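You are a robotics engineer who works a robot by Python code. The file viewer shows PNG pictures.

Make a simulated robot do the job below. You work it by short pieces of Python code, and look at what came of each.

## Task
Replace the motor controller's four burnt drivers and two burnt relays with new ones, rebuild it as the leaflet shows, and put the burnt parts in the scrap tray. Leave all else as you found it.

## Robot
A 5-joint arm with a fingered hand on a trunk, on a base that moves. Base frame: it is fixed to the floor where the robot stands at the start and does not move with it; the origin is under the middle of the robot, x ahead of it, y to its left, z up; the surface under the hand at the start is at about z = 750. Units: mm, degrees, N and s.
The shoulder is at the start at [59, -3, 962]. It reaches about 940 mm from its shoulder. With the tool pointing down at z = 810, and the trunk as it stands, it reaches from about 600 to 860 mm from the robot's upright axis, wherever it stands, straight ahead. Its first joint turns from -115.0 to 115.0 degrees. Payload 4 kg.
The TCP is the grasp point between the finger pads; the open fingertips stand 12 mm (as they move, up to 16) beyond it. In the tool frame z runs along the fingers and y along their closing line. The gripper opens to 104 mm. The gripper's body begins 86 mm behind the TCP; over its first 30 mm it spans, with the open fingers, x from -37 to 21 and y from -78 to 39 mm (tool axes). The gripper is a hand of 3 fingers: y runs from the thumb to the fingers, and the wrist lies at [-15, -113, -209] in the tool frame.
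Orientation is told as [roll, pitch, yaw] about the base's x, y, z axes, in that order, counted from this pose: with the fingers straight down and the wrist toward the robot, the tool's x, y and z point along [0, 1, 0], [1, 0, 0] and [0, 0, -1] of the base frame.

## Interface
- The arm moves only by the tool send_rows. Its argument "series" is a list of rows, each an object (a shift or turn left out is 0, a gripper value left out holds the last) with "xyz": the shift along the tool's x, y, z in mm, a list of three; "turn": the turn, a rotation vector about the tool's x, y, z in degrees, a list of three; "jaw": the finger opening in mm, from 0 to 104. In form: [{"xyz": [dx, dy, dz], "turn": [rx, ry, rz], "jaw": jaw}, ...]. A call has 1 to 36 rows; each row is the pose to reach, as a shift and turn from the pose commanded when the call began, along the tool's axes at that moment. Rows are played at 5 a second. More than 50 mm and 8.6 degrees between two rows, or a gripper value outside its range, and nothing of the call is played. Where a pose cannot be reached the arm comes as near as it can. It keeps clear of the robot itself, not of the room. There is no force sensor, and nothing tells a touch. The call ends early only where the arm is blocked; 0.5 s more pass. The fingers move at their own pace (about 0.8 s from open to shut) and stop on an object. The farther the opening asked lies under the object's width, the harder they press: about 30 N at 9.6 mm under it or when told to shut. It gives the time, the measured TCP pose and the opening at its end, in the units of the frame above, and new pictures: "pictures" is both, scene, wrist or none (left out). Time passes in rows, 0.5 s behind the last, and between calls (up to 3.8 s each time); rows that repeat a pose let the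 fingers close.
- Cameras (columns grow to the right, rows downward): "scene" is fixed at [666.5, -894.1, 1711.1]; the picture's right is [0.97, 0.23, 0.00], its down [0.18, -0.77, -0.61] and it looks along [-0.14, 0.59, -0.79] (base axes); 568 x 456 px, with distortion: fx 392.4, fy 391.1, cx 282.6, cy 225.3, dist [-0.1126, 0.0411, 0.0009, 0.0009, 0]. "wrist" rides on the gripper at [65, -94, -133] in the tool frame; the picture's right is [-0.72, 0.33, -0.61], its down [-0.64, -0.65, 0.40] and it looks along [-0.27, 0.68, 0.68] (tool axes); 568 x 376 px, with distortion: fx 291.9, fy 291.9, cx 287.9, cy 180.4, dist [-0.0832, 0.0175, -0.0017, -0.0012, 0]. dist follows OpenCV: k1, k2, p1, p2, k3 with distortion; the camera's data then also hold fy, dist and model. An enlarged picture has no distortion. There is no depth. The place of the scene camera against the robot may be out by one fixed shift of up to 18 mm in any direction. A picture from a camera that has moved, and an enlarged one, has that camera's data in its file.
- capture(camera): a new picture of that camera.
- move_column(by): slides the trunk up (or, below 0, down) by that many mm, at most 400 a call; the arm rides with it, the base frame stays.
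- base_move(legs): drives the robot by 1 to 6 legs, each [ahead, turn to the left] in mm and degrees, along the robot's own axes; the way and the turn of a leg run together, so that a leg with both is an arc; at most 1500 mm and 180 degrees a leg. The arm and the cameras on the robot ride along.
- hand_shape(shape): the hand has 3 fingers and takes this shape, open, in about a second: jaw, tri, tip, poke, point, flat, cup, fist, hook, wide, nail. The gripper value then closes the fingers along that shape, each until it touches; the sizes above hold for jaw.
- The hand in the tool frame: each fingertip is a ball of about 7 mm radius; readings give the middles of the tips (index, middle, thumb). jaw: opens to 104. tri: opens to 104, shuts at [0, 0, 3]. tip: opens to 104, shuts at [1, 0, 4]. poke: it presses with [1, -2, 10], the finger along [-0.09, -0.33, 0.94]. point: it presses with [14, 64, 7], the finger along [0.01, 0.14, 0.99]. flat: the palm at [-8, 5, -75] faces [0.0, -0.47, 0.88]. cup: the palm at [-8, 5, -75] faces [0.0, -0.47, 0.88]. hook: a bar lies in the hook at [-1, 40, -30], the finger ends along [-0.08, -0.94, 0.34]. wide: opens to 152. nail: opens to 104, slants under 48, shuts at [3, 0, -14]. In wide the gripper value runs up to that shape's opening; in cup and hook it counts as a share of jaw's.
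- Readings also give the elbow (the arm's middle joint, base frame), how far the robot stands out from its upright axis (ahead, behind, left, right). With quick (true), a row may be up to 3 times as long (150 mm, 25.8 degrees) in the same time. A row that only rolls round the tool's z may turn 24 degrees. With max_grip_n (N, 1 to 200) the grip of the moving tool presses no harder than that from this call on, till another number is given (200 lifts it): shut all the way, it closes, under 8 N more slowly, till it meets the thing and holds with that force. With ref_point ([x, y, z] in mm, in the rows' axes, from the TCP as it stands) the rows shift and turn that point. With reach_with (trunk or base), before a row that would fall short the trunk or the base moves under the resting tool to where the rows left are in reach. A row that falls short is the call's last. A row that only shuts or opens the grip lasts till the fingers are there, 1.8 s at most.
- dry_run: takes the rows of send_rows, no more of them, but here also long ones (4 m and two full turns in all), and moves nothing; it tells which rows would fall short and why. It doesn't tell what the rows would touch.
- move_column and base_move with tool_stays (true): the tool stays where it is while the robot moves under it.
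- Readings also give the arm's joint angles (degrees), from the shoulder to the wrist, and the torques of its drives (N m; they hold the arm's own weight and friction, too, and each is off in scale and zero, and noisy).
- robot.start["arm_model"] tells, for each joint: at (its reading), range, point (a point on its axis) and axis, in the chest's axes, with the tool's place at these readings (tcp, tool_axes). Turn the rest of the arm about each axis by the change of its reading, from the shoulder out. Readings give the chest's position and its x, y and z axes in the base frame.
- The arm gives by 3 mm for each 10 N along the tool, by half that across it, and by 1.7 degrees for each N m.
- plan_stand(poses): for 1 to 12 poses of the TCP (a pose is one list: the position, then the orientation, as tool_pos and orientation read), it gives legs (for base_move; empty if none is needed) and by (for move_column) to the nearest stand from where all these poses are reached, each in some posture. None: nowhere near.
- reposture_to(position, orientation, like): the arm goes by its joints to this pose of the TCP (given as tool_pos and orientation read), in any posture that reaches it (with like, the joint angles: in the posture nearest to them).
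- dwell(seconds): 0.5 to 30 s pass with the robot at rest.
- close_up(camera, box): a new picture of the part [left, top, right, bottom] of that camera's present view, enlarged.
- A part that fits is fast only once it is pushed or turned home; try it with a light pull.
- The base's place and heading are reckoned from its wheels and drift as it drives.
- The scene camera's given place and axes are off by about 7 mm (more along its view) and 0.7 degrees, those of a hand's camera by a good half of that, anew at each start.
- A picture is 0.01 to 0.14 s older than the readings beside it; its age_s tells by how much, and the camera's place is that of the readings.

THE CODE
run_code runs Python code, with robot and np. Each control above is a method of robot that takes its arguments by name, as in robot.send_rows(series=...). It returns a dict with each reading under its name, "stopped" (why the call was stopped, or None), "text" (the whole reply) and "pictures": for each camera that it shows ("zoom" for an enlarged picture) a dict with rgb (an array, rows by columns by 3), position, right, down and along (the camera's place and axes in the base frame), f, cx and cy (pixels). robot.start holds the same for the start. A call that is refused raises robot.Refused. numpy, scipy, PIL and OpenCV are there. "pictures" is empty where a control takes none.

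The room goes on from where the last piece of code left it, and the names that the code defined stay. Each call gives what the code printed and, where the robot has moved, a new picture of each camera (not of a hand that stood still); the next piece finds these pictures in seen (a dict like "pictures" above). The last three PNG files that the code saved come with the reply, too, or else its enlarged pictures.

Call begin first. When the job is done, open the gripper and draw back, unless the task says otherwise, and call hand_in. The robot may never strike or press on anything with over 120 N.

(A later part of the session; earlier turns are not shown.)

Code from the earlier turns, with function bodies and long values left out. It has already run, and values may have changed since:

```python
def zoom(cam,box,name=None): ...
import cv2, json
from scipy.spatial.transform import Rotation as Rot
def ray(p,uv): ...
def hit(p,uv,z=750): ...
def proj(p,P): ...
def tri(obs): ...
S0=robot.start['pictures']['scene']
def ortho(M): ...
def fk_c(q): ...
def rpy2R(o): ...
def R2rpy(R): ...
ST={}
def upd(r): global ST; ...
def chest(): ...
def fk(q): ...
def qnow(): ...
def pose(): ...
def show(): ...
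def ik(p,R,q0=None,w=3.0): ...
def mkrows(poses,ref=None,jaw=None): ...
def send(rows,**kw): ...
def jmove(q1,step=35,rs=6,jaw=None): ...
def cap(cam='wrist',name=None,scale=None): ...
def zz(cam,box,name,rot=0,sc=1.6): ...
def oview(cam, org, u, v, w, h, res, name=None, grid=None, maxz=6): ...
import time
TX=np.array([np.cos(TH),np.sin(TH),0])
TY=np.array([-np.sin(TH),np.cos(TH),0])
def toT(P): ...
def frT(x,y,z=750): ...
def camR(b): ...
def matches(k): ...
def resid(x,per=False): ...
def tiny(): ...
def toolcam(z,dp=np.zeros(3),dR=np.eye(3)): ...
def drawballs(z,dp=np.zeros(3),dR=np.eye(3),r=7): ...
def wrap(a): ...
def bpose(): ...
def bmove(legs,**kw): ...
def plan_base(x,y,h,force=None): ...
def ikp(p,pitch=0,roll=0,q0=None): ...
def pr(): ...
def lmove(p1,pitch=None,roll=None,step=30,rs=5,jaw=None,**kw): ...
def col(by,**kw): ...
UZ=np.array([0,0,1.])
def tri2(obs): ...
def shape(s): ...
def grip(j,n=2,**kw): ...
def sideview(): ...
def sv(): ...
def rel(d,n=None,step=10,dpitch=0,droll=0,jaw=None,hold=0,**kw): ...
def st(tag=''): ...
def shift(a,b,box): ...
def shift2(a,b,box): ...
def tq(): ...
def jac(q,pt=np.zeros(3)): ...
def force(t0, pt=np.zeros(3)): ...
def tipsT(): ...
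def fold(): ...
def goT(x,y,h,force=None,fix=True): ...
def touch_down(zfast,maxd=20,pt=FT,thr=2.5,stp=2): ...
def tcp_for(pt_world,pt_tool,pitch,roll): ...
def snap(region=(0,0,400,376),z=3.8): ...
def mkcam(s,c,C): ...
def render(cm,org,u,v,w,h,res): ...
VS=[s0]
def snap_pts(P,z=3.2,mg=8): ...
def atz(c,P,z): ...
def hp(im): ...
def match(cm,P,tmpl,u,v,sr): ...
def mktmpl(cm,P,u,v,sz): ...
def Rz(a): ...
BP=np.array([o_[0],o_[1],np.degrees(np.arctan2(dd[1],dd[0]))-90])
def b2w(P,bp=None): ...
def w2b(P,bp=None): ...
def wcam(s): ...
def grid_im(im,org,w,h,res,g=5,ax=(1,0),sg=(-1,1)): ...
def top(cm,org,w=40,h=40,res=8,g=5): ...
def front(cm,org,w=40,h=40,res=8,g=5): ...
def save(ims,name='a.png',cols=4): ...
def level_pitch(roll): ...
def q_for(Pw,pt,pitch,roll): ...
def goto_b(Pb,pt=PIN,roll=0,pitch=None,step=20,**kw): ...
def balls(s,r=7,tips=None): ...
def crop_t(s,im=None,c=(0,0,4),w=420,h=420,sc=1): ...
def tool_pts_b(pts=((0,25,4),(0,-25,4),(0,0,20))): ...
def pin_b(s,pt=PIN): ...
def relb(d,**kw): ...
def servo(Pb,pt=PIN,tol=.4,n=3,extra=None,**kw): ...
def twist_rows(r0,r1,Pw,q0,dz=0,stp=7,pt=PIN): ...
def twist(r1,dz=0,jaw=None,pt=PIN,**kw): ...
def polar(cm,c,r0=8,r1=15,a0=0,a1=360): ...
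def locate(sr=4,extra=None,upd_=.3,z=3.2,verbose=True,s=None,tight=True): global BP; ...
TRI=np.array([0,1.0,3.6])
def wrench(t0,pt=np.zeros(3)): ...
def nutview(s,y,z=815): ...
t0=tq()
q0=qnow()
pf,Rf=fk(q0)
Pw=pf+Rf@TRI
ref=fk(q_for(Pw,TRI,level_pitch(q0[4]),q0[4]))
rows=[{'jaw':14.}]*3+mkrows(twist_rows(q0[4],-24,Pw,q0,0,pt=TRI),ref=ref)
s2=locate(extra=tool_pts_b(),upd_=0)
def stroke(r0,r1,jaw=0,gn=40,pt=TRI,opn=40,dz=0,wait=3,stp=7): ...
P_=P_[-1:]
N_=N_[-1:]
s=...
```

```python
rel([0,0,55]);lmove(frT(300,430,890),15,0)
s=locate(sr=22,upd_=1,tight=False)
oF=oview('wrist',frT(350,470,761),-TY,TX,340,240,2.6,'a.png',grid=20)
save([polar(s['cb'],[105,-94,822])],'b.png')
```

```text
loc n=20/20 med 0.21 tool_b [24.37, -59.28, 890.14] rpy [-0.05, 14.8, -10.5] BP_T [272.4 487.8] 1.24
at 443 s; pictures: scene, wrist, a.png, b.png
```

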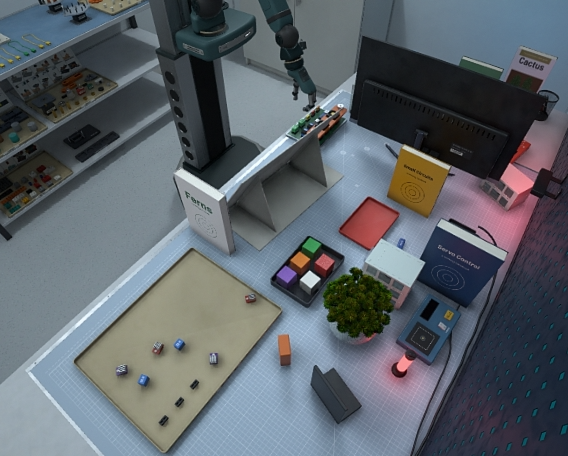

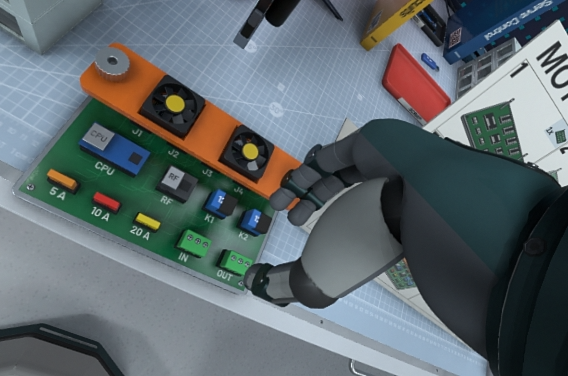

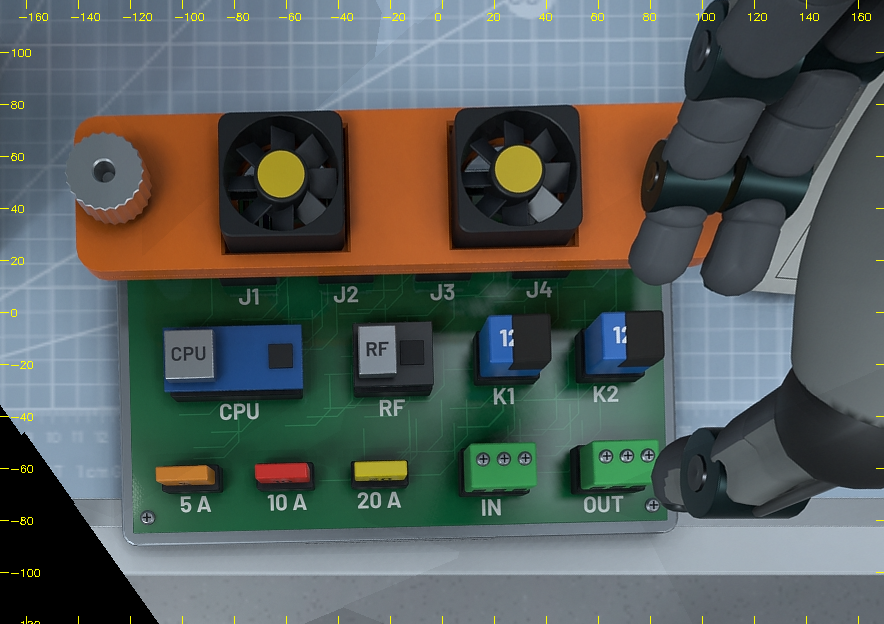

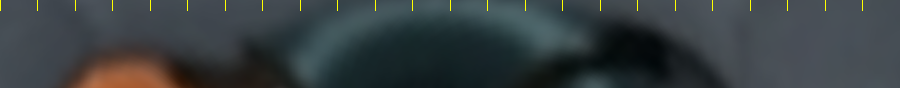

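```python
goto_b([95,-125,850],TRI,roll=0,pitch=10)
s=locate(extra=[[105,-94,822]],z=6)
zz_=top(s['cb'],[105,-94,822],30,30,16)
g=cv2.cvtColor(zz_,cv2.COLOR_RGB2GRAY).astype('f4');g=cv2.GaussianBlur(g,(0,0),2.5);g=np.clip(128+12*(g-cv2.GaussianBlur(g,(0,0),15)),0,255).astype('u1')
save([zz_,np.dstack([g]*3),nutview(s,-94)]);save([P_[0],polar(s['cb'],[105,-94,822])],'b.png',cols=1)
```

```text
loc n=8/8 med 0.48 tool_b [94.38, -124.98, 852.38] rpy [-0.04, 10.01, -15.73] BP_T [272.7 487.8] 1.23
at 445 s; pictures: scene, wrist, a.png, b.png
```

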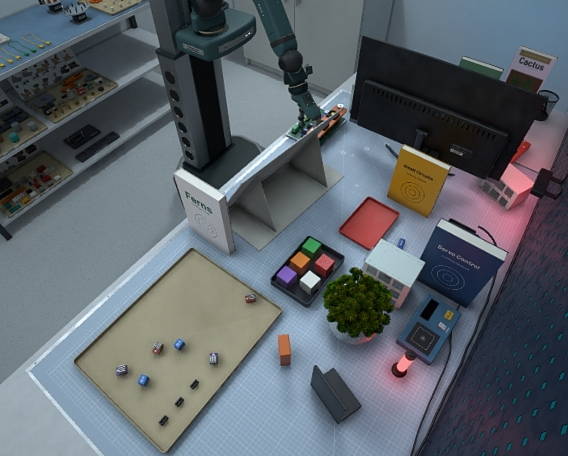

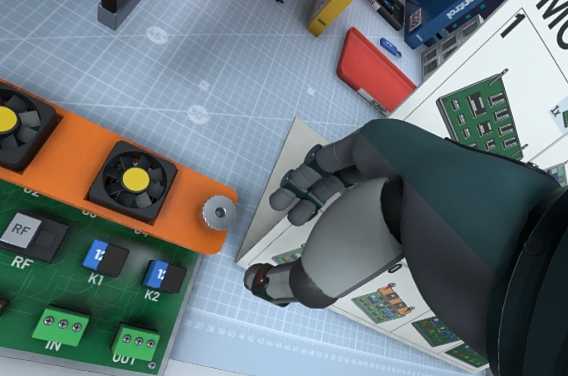

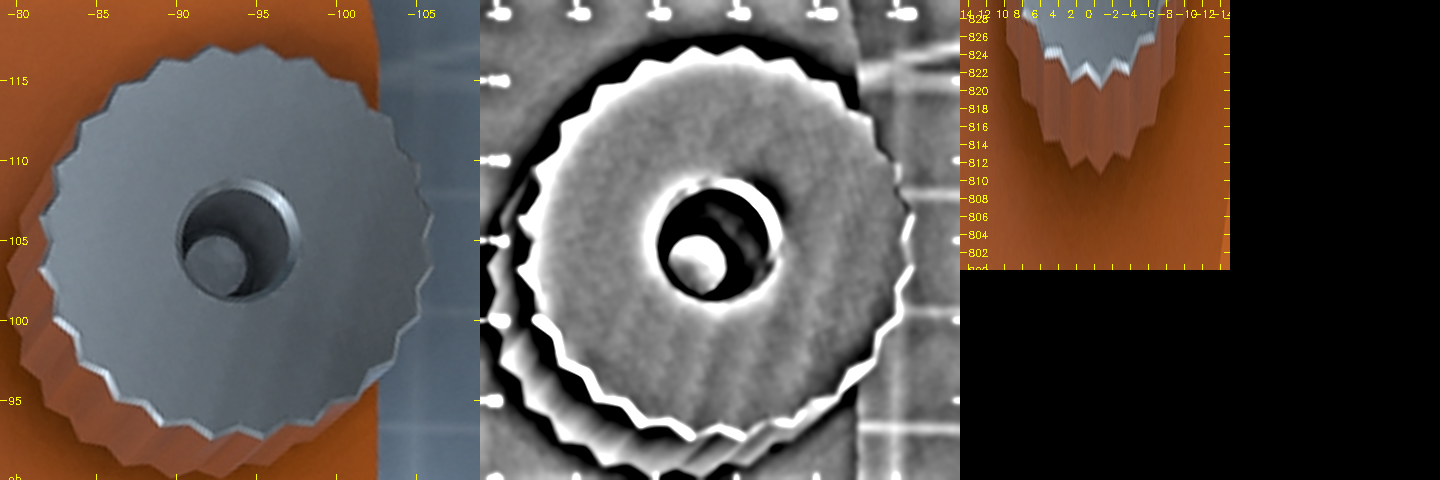

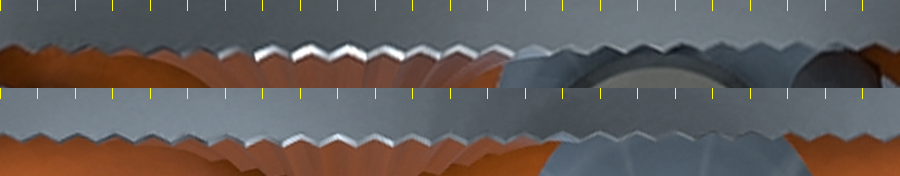

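```python
ims=[top(s['cb'],[105,-94,822],30,30,12)]
goto_b([105,-94,840],TRI,roll=0);goto_b([105,-94,816],TRI,roll=0,step=8)
s=servo([105,-94,816],TRI,extra=tool_pts_b(),tol=.6);t0=tq();N_=[nutview(s,-94)]
grip(12,2,max_grip_n=30);print(ST['gripper_width'],ST['fingertips'],wrench(t0,TRI))
for k in range(3):
    rel([0,0,2.5]);s2=locate(extra=tool_pts_b(),upd_=0,verbose=False);print(ST['gripper_width'],pin_b(s2,TRI),wrench(t0,TRI));N_.append(nutview(s2,-94))
save(N_)
```

```text
servo 1 err [0.28, 0.37, -0.19] rpy [0.04, -0.5, -12.64]
27.5 [[9.2, 18.8, 4.1], [-9.2, 18.2, 3.3], [0.2, -21.1, 2.5]] [  2.7   1.   -0.6 -25.7]
23.9 [104.3 -93.7 817.5] [  0.5   0.8   2.2 -54.4]
19.4 [104.6 -93.6 818.5] [ 1.6  0.9  3.2 13.3]
16.2 [104.6 -93.9 819.6] [ -0.2   0.1   8.8 -50. ]
at 451 s; pictures: scene, wrist, a.png
```

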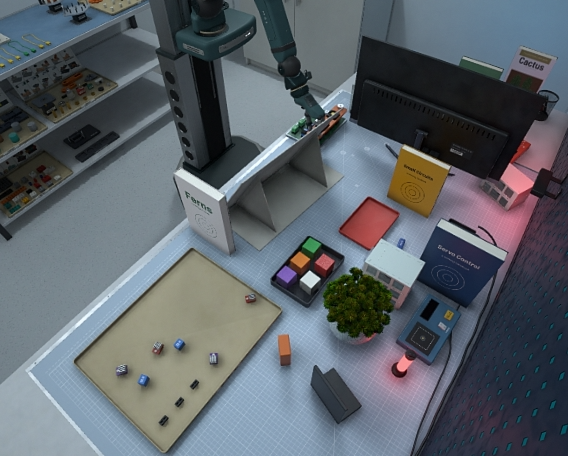

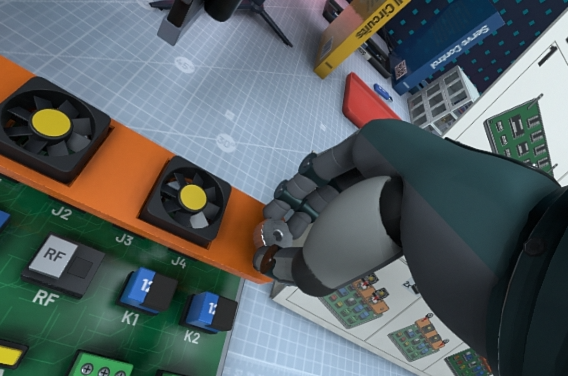

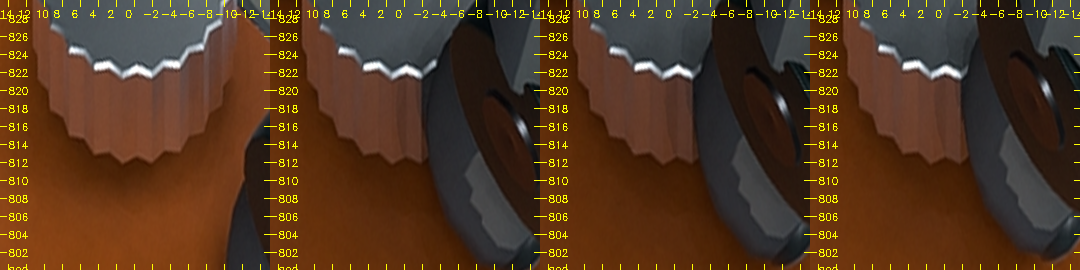

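```python
def phase(s,y,z=822,a0=75,a1=150):
    a,r=np.meshgrid(np.radians(np.arange(a0,a1,.25)),np.arange(10.6,12.8,.1));P=np.stack([105+r*np.cos(a),y+r*np.sin(a),0*a+z],-1)
    uv=proj(s['cb'],P.reshape(-1,3)).astype('f4');im=cv2.remap(s['rgb'],uv[:,0].reshape(a.shape),uv[:,1].reshape(a.shape),cv2.INTER_CUBIC).astype(float)
    g=(im[...,2]-im[...,0]).mean(0);g-=np.polyval(np.polyfit(a[0],g,2),a[0]);c=(g*np.hanning(len(g))*np.exp(24j*a[0])).sum();return round(np.degrees(np.angle(c))/24%15,1)
grip(36,3);rel([0,0,-7]);twist(12,pt=TRI)
s=servo([105,-94,816.5],TRI,extra=tool_pts_b(),tol=.6);t0=tq();print('phase',phase(s,-94));P_=[polar(s['cb'],[105,-94,822])]
grip(16,7,max_grip_n=30);print(ST['gripper_width'],ST['fingertips'],wrench(t0,TRI))
for rl in (12,6,0,-6,-12):
    if rl!=12: twist(rl,pt=TRI)
    s2=locate(extra=tool_pts_b(),upd_=0,verbose=False);print(rl,'phase',phase(s2,-94),ST['gripper_width'],pin_b(s2,TRI),wrench(t0,TRI));P_.append(polar(s2['cb'],[105,-94,822]))
save(P_,'b.png',cols=1)
```

```text
servo 1 err [0.3, 0.25, -0.4] rpy [7.35, -0.74, -22.82]
phase 7.0
19.6 [[8.2, 16.8, 4.1], [-8.9, 15.1, 3.2], [0.2, -15.9, 2.1]] [  2.9   1.6  -1.5 -46.2]
12 phase 7.2 19.6 [104.5 -94.9 816.7] [  2.9   1.6  -1.5 -46.2]
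6 phase 11.5 19.8 [104.2 -95.  816.7] [ 0.8  2.6  0.9 -1.8]
0 phase 1.6 19.8 [104.5 -94.8 816.6] [ 1.8  4.9  0.2 35.8]
-6 phase 7.5 20.2 [104.8 -94.8 816.8] [ 1.8  6.  -1.8 87.2]
-12 phase 13.1 20.2 [105.1 -94.7 817.2] [-1.3  6.2  0.2 72. ]
at 459 s; pictures: scene, wrist, b.png
```

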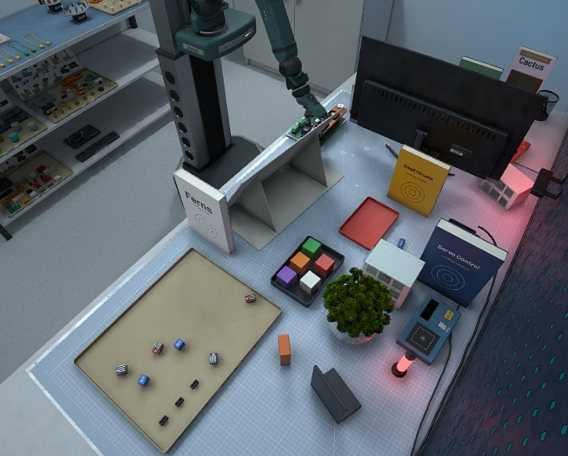

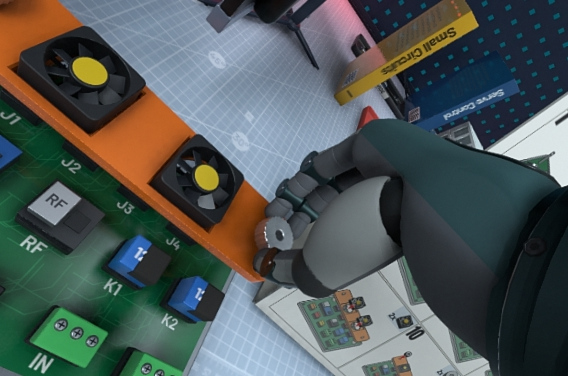

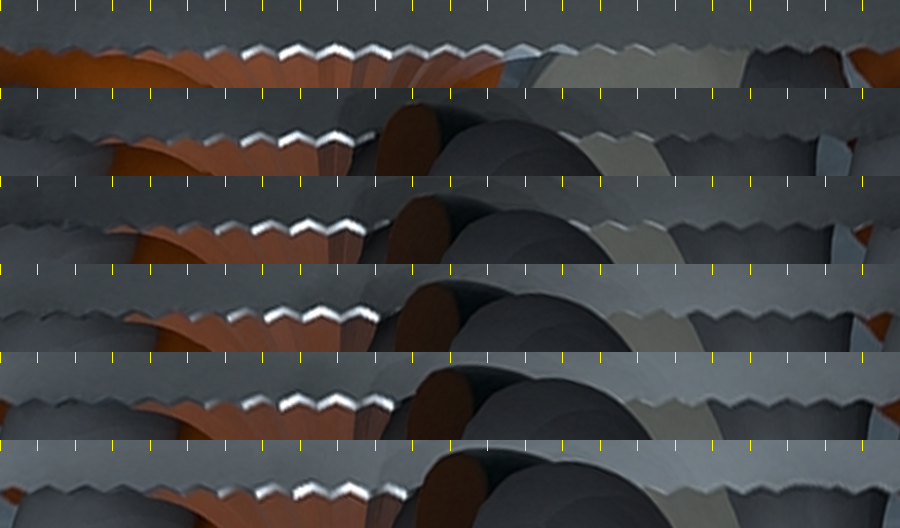

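```python
def nutz(s,y,z0=822):
    c=s['cb']['position'];am=np.degrees(np.arctan2(c[1]-y,c[0]-105))%360
    zs=np.arange(z0-3,z0+5,.05);a,zq=np.meshgrid(np.radians(np.arange(am-52,am-7,.25)),zs);P=np.stack([105+11.65*np.cos(a),y+11.65*np.sin(a),zq],-1)
    uv=proj(s['cb'],P.reshape(-1,3)).astype('f4');im=cv2.remap(s['rgb'],uv[:,0].reshape(a.shape),uv[:,1].reshape(a.shape),cv2.INTER_CUBIC).astype(float)
    g=((im[...,2]-im[...,0])/(im.sum(2)+1)).mean(1);lo_,hi_=g[:15].mean(),g[-15:].mean()
    return round(float(zs[0]+.05*((hi_-g)/(hi_-lo_)).clip(0,1).sum()),2)
def stroke(r0,r1,jaw=16,gn=30,pt=TRI,opn=34,dz=0,stp=6):
    if abs(qnow()[4]-r0)>1:
        if twist(r0,pt=pt)['stopped']: return None
    t0=tq();grip(jaw,6,max_grip_n=gn);w0=ST['gripper_width'];F0=wrench(t0,pt)
    if np.linalg.norm(F0[:3])>10 or w0<jaw+1: print('bad grip',w0,F0);return None
    r=twist(r1,dz=dz,pt=pt);F=wrench(t0,pt);w1=ST['gripper_width']
    if r['stopped'] or np.linalg.norm(F[:3])>14: print('bad stroke',w1,F,ST['fingertips']);return None
    if opn: grip(opn,3)
    return w0,w1,F
def center(y,z,pt=TRI,tol=.7):
    if abs(qnow()[4])>1: twist(0,pt=pt)
    for i in range(3):
        s=locate(extra=[[105,y,822]],verbose=False);e=np.array([105,y,z])-pin_b(s,pt)
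        assert sum(v<3 for v in s['e'].values())>=3 and np.linalg.norm(e)<6,(s['e'],e)
        if np.linalg.norm(e)<tol:break
        relb(e,hold=1)
        if np.linalg.norm(e)<2*tol:break
    return s
grip(34,3);s=center(-94,816.8);zn=nutz(s,-94);print('z0',zn)
for i in range(5):
    r=stroke(24,-24)
    if r is None:break
    s=center(-94,zn-5.2);zn=nutz(s,-94,zn);print(i,r,'phase',phase(s,-94,zn),'z',zn)
save([nutview(s,-94),crop_t(s)])
```

```text
z0 820.94
0 (20.5, 19.5, array([ -1.1,   3.7,  -4.8, 148.5])) phase 2.3 z 820.95
1 (19.6, 19.1, array([ -2.4,   0.3,  -5.1, 154.6])) phase 12.9 z 821.11
2 (23.0, 20.3, array([ -6.3,   2.9,  -4.4, 333.2])) phase 3.8 z 821.14
3 (22.4, 18.7, array([ -8.8,   1.7,  -1.6, 136.4])) phase 9.0 z 821.24
4 (21.8, 19.1, array([ -8.7,   4.6,  -2. , 314.5])) phase 8.5 z 821.32
at 503 s; pictures: scene, wrist, a.png
```

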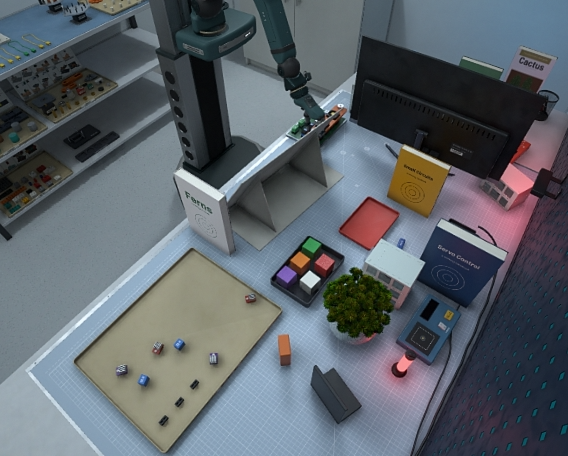

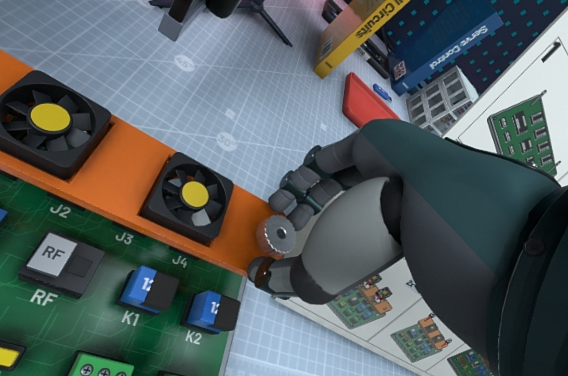

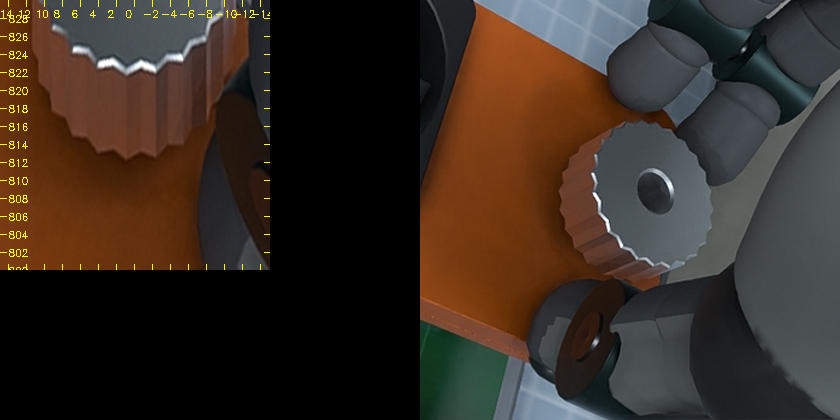

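```python
def unscrew(y,zn,n,r0=28,r1=-28,tmax=420):
    tt=time.time()
    for i in range(n):
        r=stroke(r0,r1)
        if r is None:return zn,'bad'
        r=stroke(r0,r1,opn=None)
        if r is None:return zn,'bad'
        t0=tq();rel([0,0,4]);s=locate(extra=[[105,y,822]],verbose=False,upd_=0);z2=nutz(s,y,zn+1);F=wrench(t0,TRI)
        if z2>zn+1.6: print('free?',z2,F);return zn,'free'
        rel([0,0,-4]);grip(34,3)
        s=center(y,zn-4.0);zn=nutz(s,y,zn);print(i,r,'pull z',z2,F[2].round(1),'z',zn)
        if time.time()-tt>tmax:break
    return zn,'on'
s=center(-94,zn-4.2)
zn,res=unscrew(-94,zn,8); print(zn, res)
s=locate(extra=[[105,-94,822]]);save([nutview(s,-94),crop_t(s)])
```

```text
0 (20.6, 19.8, array([ -2.4,   6.5,  -1.6, 201.6])) pull z 822.03 3.4 z 821.62
1 (19.0, 18.9, array([ -2.4,   1.1,  -4.1, 220.4])) pull z 822.27 6.7 z 821.87
2 (19.5, 18.1, array([ -3.4,   0.3,  -0.2, 213.6])) pull z 822.51 6.2 z 822.19
822.19 on
loc n=7/7 med 0.40 tool_b [103.6, -94.42, 821.8] rpy [-0.07, -0.8, -12.64] BP_T [273.1 487.9] 1.17
at 557 s; pictures: scene, wrist, a.png
```

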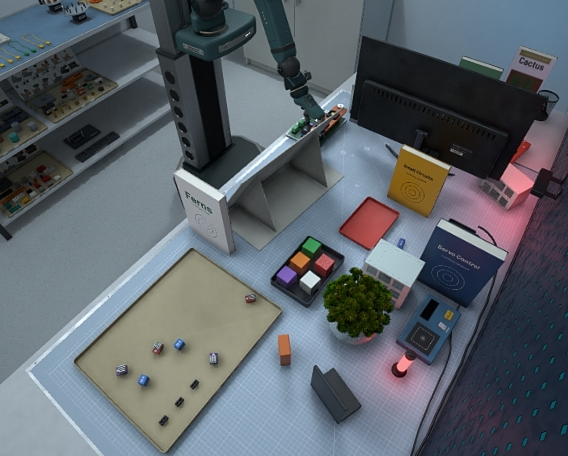

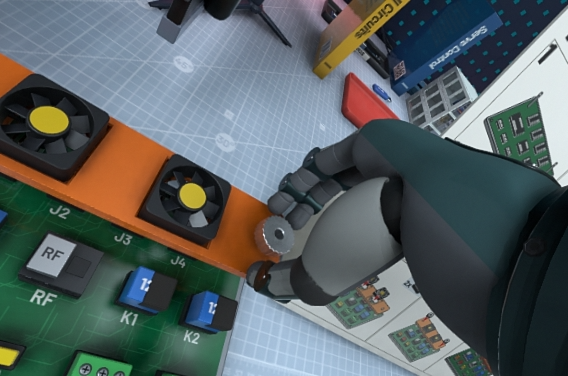

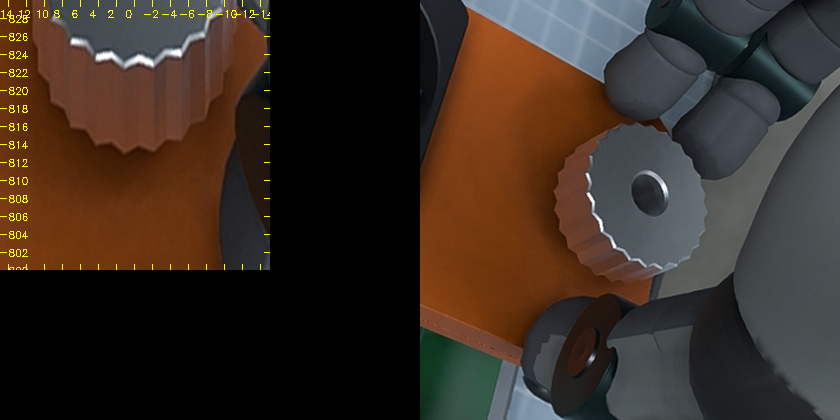

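```python
THB=np.array([0.3,-47.3,2.6])
def orbit(y,z,a0,a1,r=15.5,da=22.5,rin=23):
    # thumb stands at radius rin, angle a0 (board axes); circles to a1 and leaves again
    q0=qnow();pf,Rf=fk(q0);P0=pf+Rf@THB;Rb=Rz(BP[2]);e=lambda a:Rb@np.array([np.cos(np.radians(a)),np.sin(np.radians(a)),0])
    C=P0-rin*e(a0);n=int(np.ceil(abs(a1-a0)/da));pts=[C+r*e(a0)]*2+[C+r*e(a0+(a1-a0)*k/n) for k in range(1,n+1)]+[C+r*e(a1),C+rin*e(a1)]
    a_,b_=pr();ps=[];q=q0;p=pf
    for P in pts:
        for it in range(2):
            q,ok=ikp(P-fk(q)[1]@THB,a_,b_,q);assert ok
        ps.append(fk(q))
    return send(mkrows(ps,ref=(pf,Rf)))
def thumb_at(y,z,a=180,rin=23):
    tg=np.array([105+rin*np.cos(np.radians(a)),y+rin*np.sin(np.radians(a)),z])
    for i in range(3):
        s=locate(extra=[[105,y,822]],verbose=False);e=tg-pin_b(s,THB)
        assert sum(v<3 for v in s['e'].values())>=2 and np.linalg.norm(e)<8,(s['e'],e)
        if np.linalg.norm(e)<.8:break
        relb(e)
        if np.linalg.norm(e)<2:break
    return s
tt=time.time();rel([0,0,25]);print(time.time()-tt);grip(80,2);print(ST['fingertips'])
goto_b([82,-94,840],THB);goto_b([82,-94,818.5],THB,step=8)
tt=time.time();s=thumb_at(-94,818.5);print(time.time()-tt,'z',nutz(s,-94,zn));N_=[crop_t(s,c=THB)]
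tt=time.time();t0=tq();orbit(-94,818.5,180,360);print(time.time()-tt,force(t0,THB))
s=locate(extra=[[105,-94,822]]);print('z',nutz(s,-94,zn),pin_b(s,THB));save(N_+[crop_t(s,c=THB)])
```

```text
1.680912971496582
[[9.2, 47.3, 3.7], [-9.3, 45.4, 3.6], [-0.9, -48.6, 2.7]]
8.778005599975586 z 821.73
13.677499055862427 [-2.2 -1.2  2. ]
locate: too few 0
loc n=0/1 med 9.00 tool_b [173.32, -102.83, 819.59] rpy [-0.05, -0.17, -12.02] BP_T [273.1 487.9] 1.17
z 819.79 [127.1 -92.7 816.8]
at 564 s; pictures: scene, wrist, a.png
```

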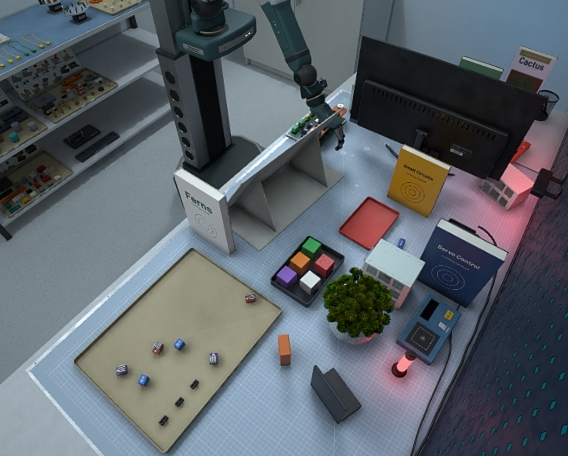

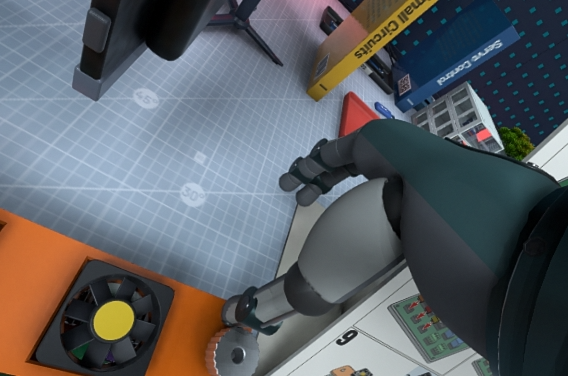

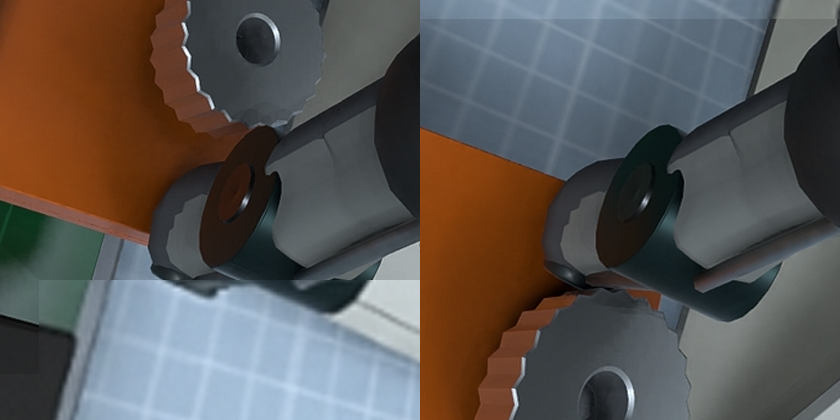

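```python
orbit(-94,818.5,0,180)
s=thumb_at(-94,818.5);print('z',nutz(s,-94,zn))
zl=zoom('scene',[160,120,360,280]);sc=cap('scene')
def S(p): return dict(rgb=p['rgb'])
print('leaflet',shift2(S0,sc,(235,180,345,252)),'yellow',shift2(S0,sc,(400,155,450,215)),'monitor',shift2(S0,sc,(420,60,540,180)))
save([nutview(s,-94),zl['rgb']])
```

```text
z 822.1
leaflet ([0.05, 0.02], 1.0) yellow ([0.02, 0.03], 1.0) monitor ([0.02, 0.02], 1.0)
at 567 s; pictures: scene, wrist, a.png
```

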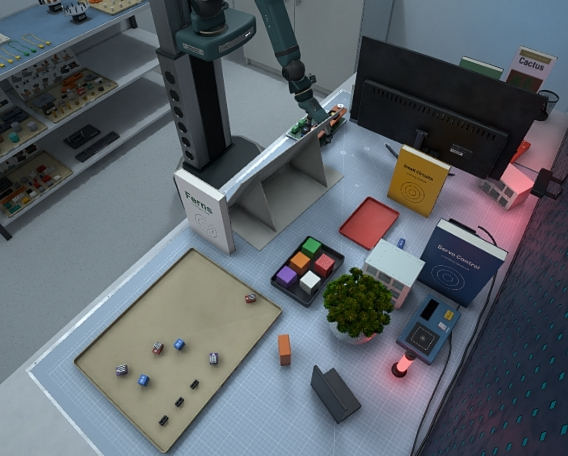

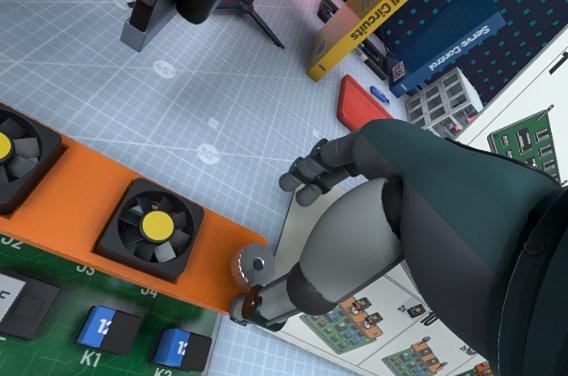

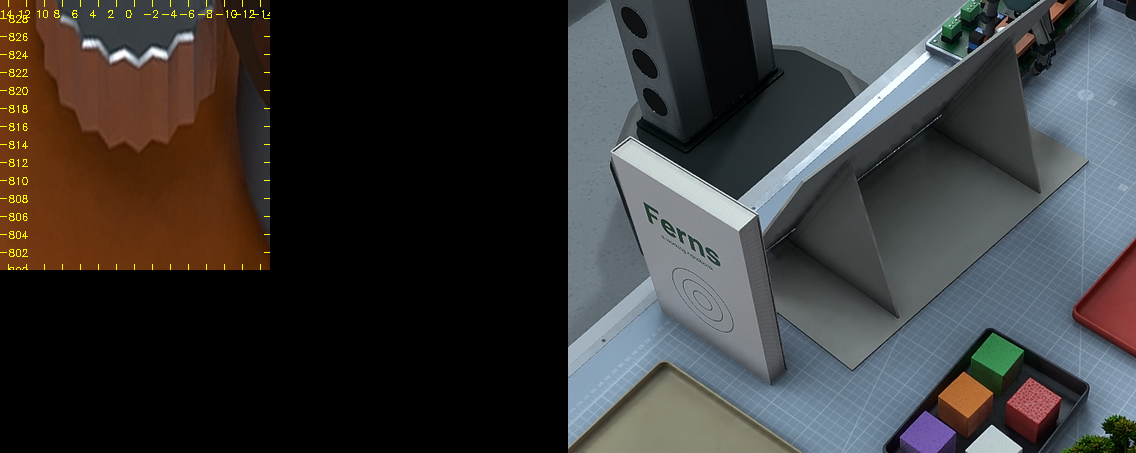

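```python
def regrip_pos(y,zn):
    rel([0,0,22]);grip(36,2);goto_b([105,y,zn+18],TRI);goto_b([105,y,zn-4],TRI,step=8);return center(y,zn-4)
def pulltest(y,zn,up=4):
    t0=tq();grip(16,6,max_grip_n=30);w=ST['gripper_width'];rel([0,0,up]);s=locate(extra=[[105,y,822]],verbose=False,upd_=0);z2=nutz(s,y,zn+1.5);F=wrench(t0,TRI);print('pull: w',w,'z',z2,F);return z2,s
s=regrip_pos(-94,822.6);zn=nutz(s,-94,822.6);print(zn)
z2,s2=pulltest(-94,zn);save([nutview(s,-94,818),nutview(s2,-94,818)])
```

```text
822.6
pull: w 17.2 z 822.56 [-2.1 -0.   5.2  9.5]
at 575 s; pictures: scene, wrist, a.png
```

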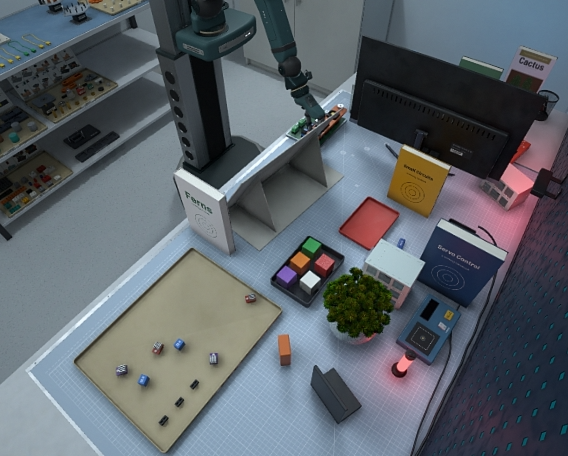

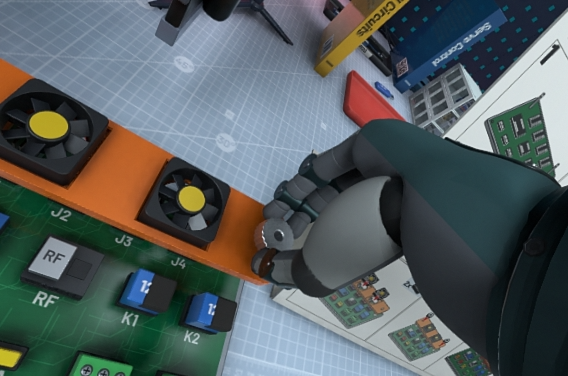

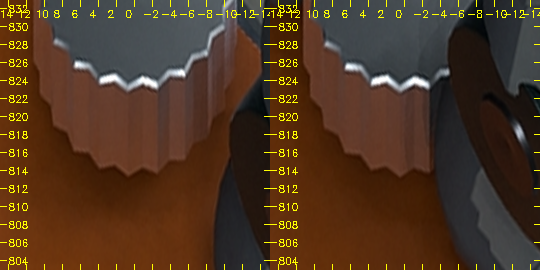

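```python
def to_orbit(y,zn):
    rel([0,0,22],jaw=40);grip(80,1);goto_b([82,y,zn+18],THB);goto_b([82,y,zn-4],THB,step=8);return thumb_at(y,zn-4)
grip(36,3);s=to_orbit(-94,zn);za=nutz(s,-94,zn)
tt=time.time();t0=tq();orbit(-94,0,180,540,r=12.5,da=24);print(time.time()-tt)
s=thumb_at(-94,zn-4);zb_=nutz(s,-94,zn+1);print(za,zb_,toT([BP[0],BP[1],0]));save([nutview(s,-94,818)])
```

```text
10.5503990650177
822.09 823.34 [273.  487.7   0. ]
at 585 s; pictures: scene, wrist, a.png
```

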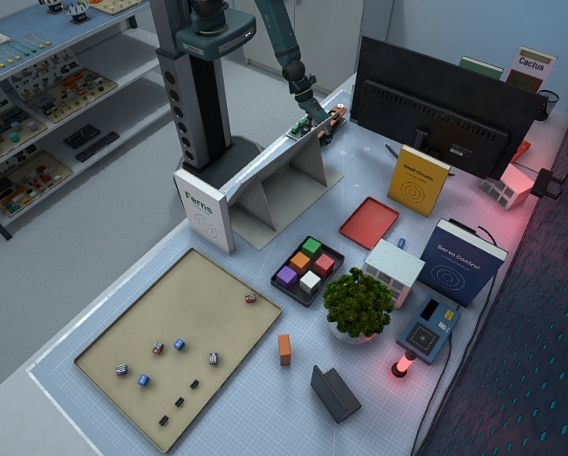

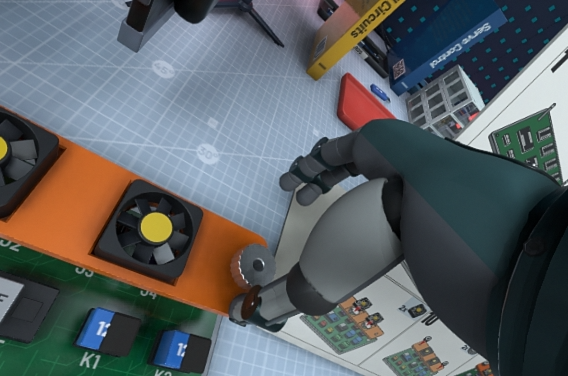

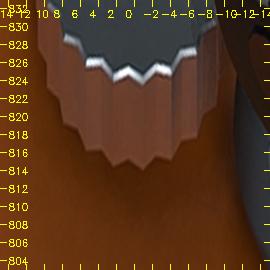

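```python
save([top(VS[0]['cb'],[105,y,z],12,12,20,2) for y in (-93.8,93.8) for z in (814,816,818)],cols=3)
print(VS[0]['cb']['position'])
```

```text
[   3.6    8.2 1108.4]
at 585 s; pictures: a.png
```

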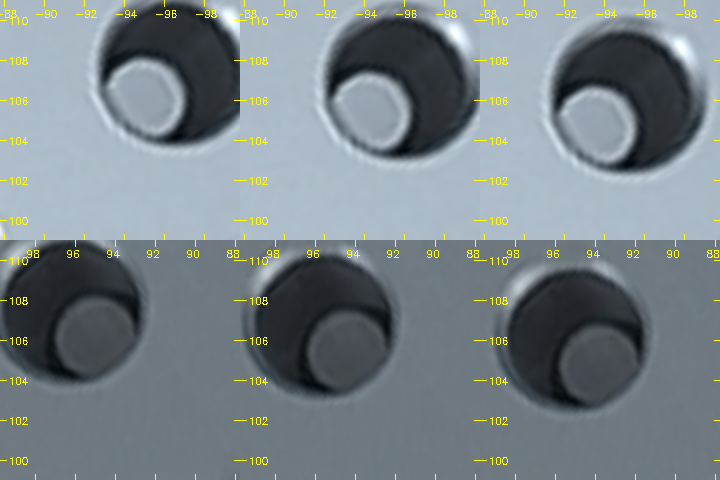

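```python
zn=zb_+.5;N_=[]
for i in range(2):
    s=thumb_at(-94,zn-4);za=nutz(s,-94,zn)
    orbit(-94,0,180,540,r=12.5,da=24);s=locate(extra=[[105,-94,822]],verbose=False);zb_=nutz(s,-94,zn+1);print(za,zb_);zn=zb_+.5;N_.append(nutview(s,-94,820))
    if zb_-za<.8:break
save(N_)
```

```text
823.32 823.45
at 590 s; pictures: scene, wrist, a.png
```

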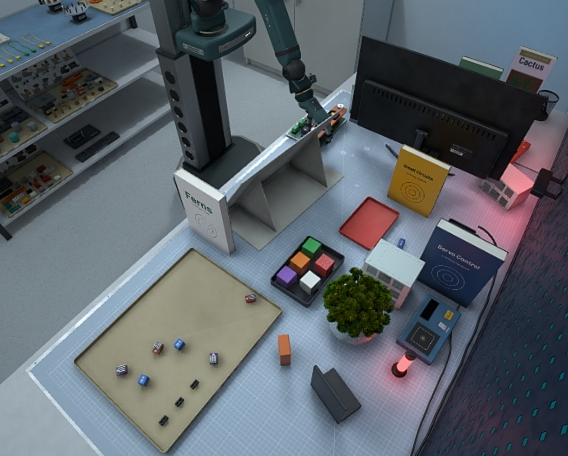

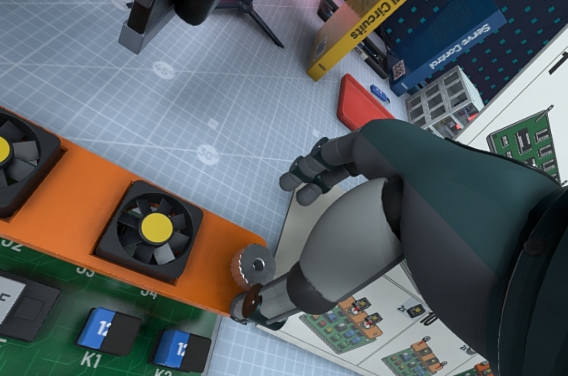

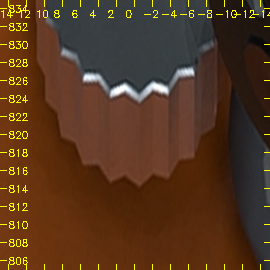

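```python
s=regrip_pos(-94,zn);zn=nutz(s,-94,zn);print(zn);ZFREE=zn
z2,s2=pulltest(-94,zn);save([nutview(s,-94,820),nutview(s2,-94,820),crop_t(s2)])
```

```text
823.81
pull: w 20.0 z 823.91 [ 0.6 -0.1  4.5 12.5]
at 597 s; pictures: scene, wrist, a.png
```

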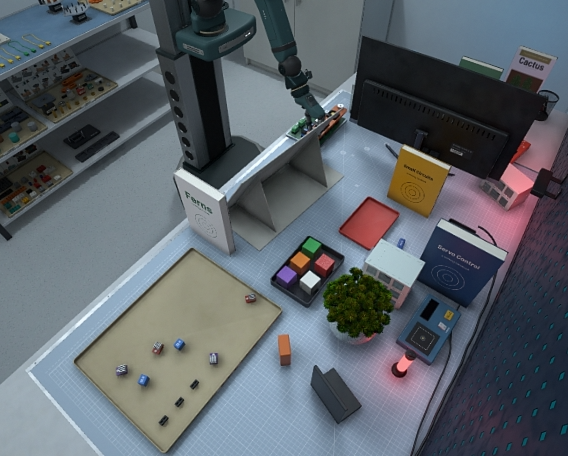

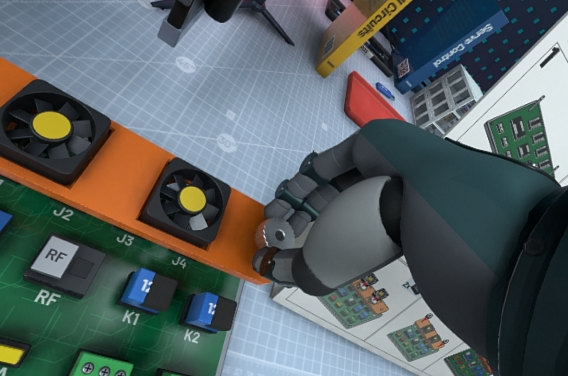

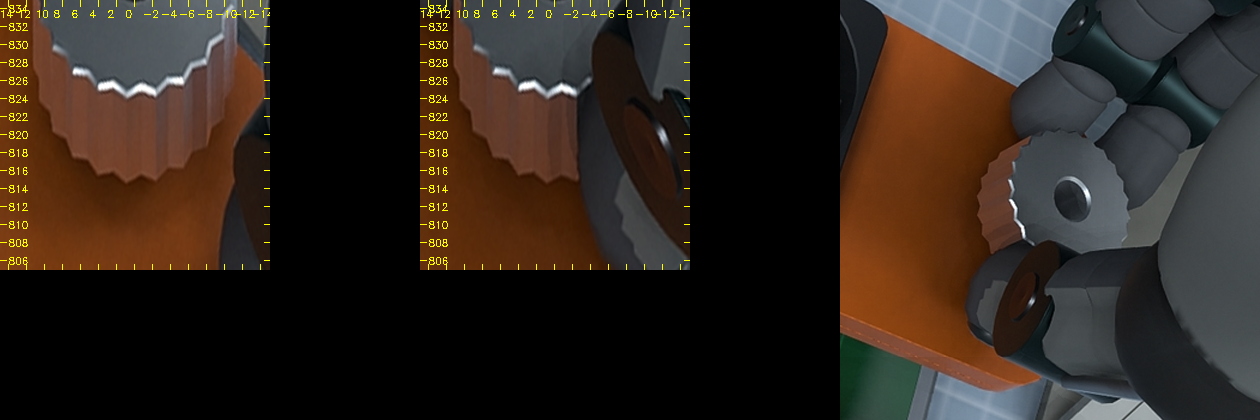

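```python
t0=tq();ph=[phase(s2,-94,zn+1)]
for rl in (-7,-28):
    twist(rl,pt=TRI);s2=locate(extra=[[105,-94,822]],verbose=False,upd_=0);print(rl,nutz(s2,-94,zn+1),phase(s2,-94,zn+1),ph,ST['gripper_width'],pin_b(s2,TRI),wrench(t0,TRI))
save([nutview(s2,-94,820),crop_t(s2)])
```

```text
-7 823.95 9.8 [np.float64(9.6)] 17.2 [105.3 -94.  822.1] [-0.6  0.8 -1.3 91.4]
-28 824.22 7.7 [np.float64(9.6)] 17.6 [105.  -93.7 822.9] [-1.7  0.4 -4.2 80.1]
at 600 s; pictures: scene, wrist, a.png
```

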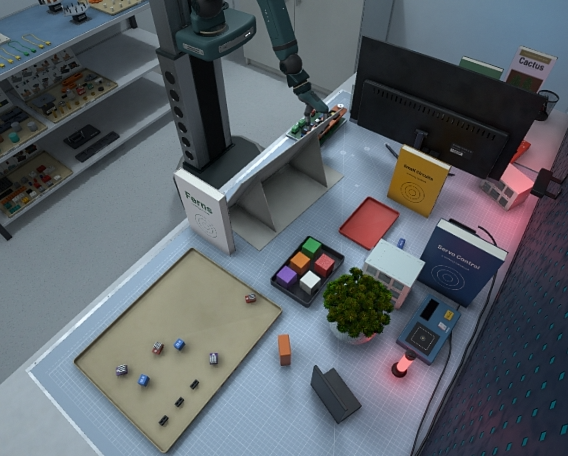

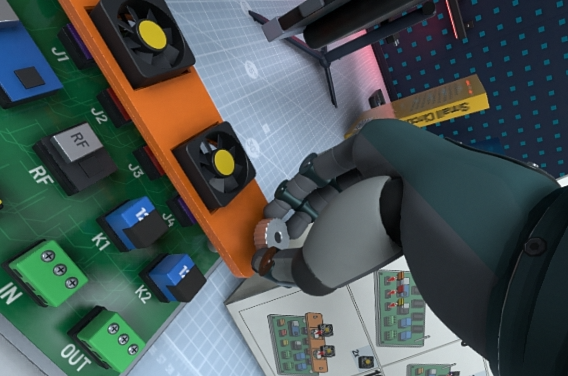

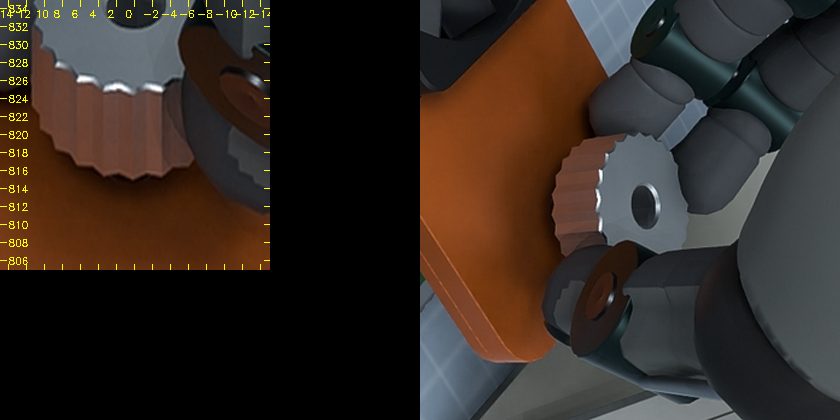

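```python
grip(34,3);rel([0,0,-3.5]);s=center(-94,zn-4);print('z',nutz(s,-94,zn),'phase',phase(s,-94,zn+1));ims=[top(s['cb'],[105,-94,825],30,30,12)]
twist(12,pt=TRI);t0=tq();grip(14,7,max_grip_n=30)
for rl in (12,6,0,-6,-12):
    if rl!=12: twist(rl,pt=TRI)
    s2=locate(extra=[[105,-94,822]],upd_=0,verbose=False);print(rl,'phase',phase(s2,-94,zn+1),nutz(s2,-94,zn),ST['gripper_width'],pin_b(s2,TRI),wrench(t0,TRI))
save(ims+[top(s2['cb'],[105,-94,825],30,30,12)])
```

```text
z 823.89 phase 8.4
12 phase 9.3 823.69 16.5 [105.8 -94.8 819.5] [-1.3  0.2 -1.9 -2. ]
6 phase 11.2 823.69 16.5 [105.7 -94.5 819.3] [-4.2  0.1  0.   1.8]
0 phase 0.9 823.74 16.6 [105.9 -94.4 819.7] [-2.8  0.7  0.4 64.9]
-6 phase 6.0 824.03 16.7 [106.2 -94.4 819.6] [-1.5  0.1 -1.9 18. ]
-12 phase 10.5 823.94 16.7 [106.3 -94.2 819.6] [ -3.1  -0.7  -1.3 124.4]
at 609 s; pictures: scene, wrist, a.png
```

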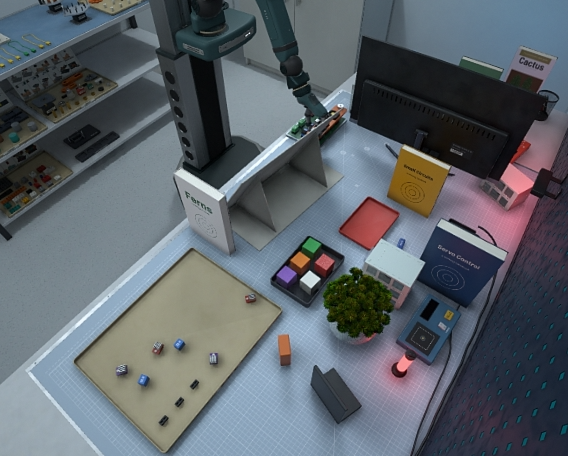

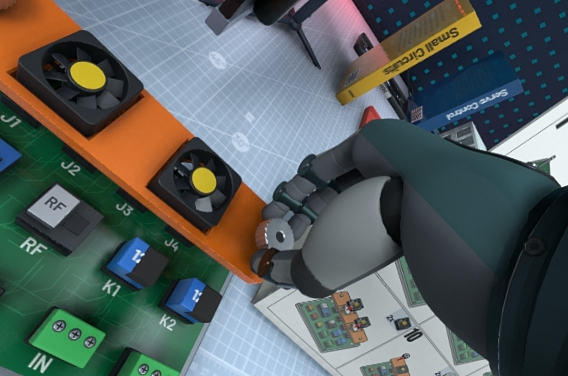

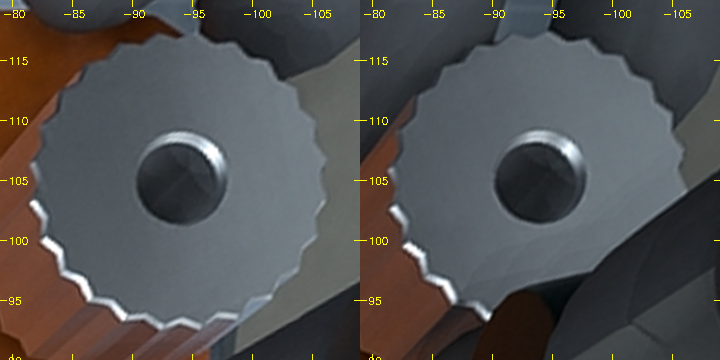

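```python
grip(36,3);twist(0,pt=TRI);s=to_orbit(-94,zn-1.5);za=nutz(s,-94,zn);print(pin_b(s,THB))
t0=tq();orbit(-94,0,180,540,r=11.5,da=24)
s=locate(extra=[[105,-94,822]],verbose=False);zb_=nutz(s,-94,zn+1);print(za,zb_,pin_b(s,THB),toT([BP[0],BP[1],0]));save([nutview(s,-94,820)])
```

```text
[ 82.3 -94.5 818.7]
823.74 824.82 [ 82.2 -94.1 819. ] [273.2 487.8   0. ]
at 620 s; pictures: scene, wrist, a.png
```

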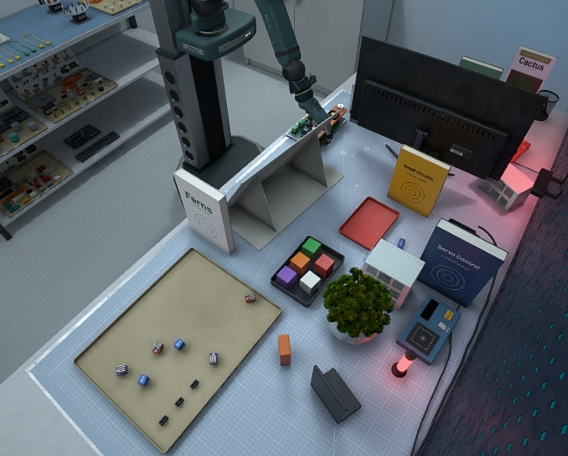

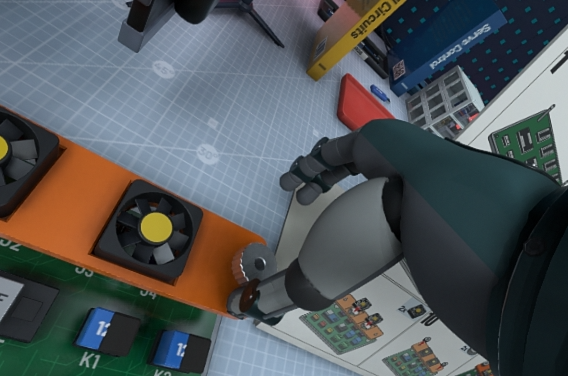

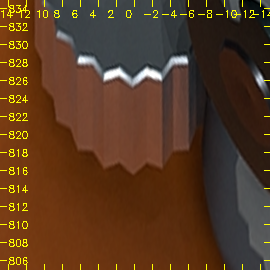

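```python
zn=zb_+.3
s=thumb_at(-94,zn-5.3);za=nutz(s,-94,zn)
orbit(-94,0,180,540,r=11.5,da=24)
s=locate(extra=[[105,-94,822]],verbose=False);zb_=nutz(s,-94,zn+1);print(za,zb_);zn=zb_+.3;N_=[nutview(s,-94,820)]
s=regrip_pos(-94,zn);zn=nutz(s,-94,zn);print(zn)
z2,s2=pulltest(-94,zn);save(N_+[nutview(s,-94,820),nutview(s2,-94,820)])
```

```text
824.82 823.91
824.7
pull: w 18.4 z 825.96 [-1.3  0.5  1.7 20.6]
at 633 s; pictures: scene, wrist, a.png
```

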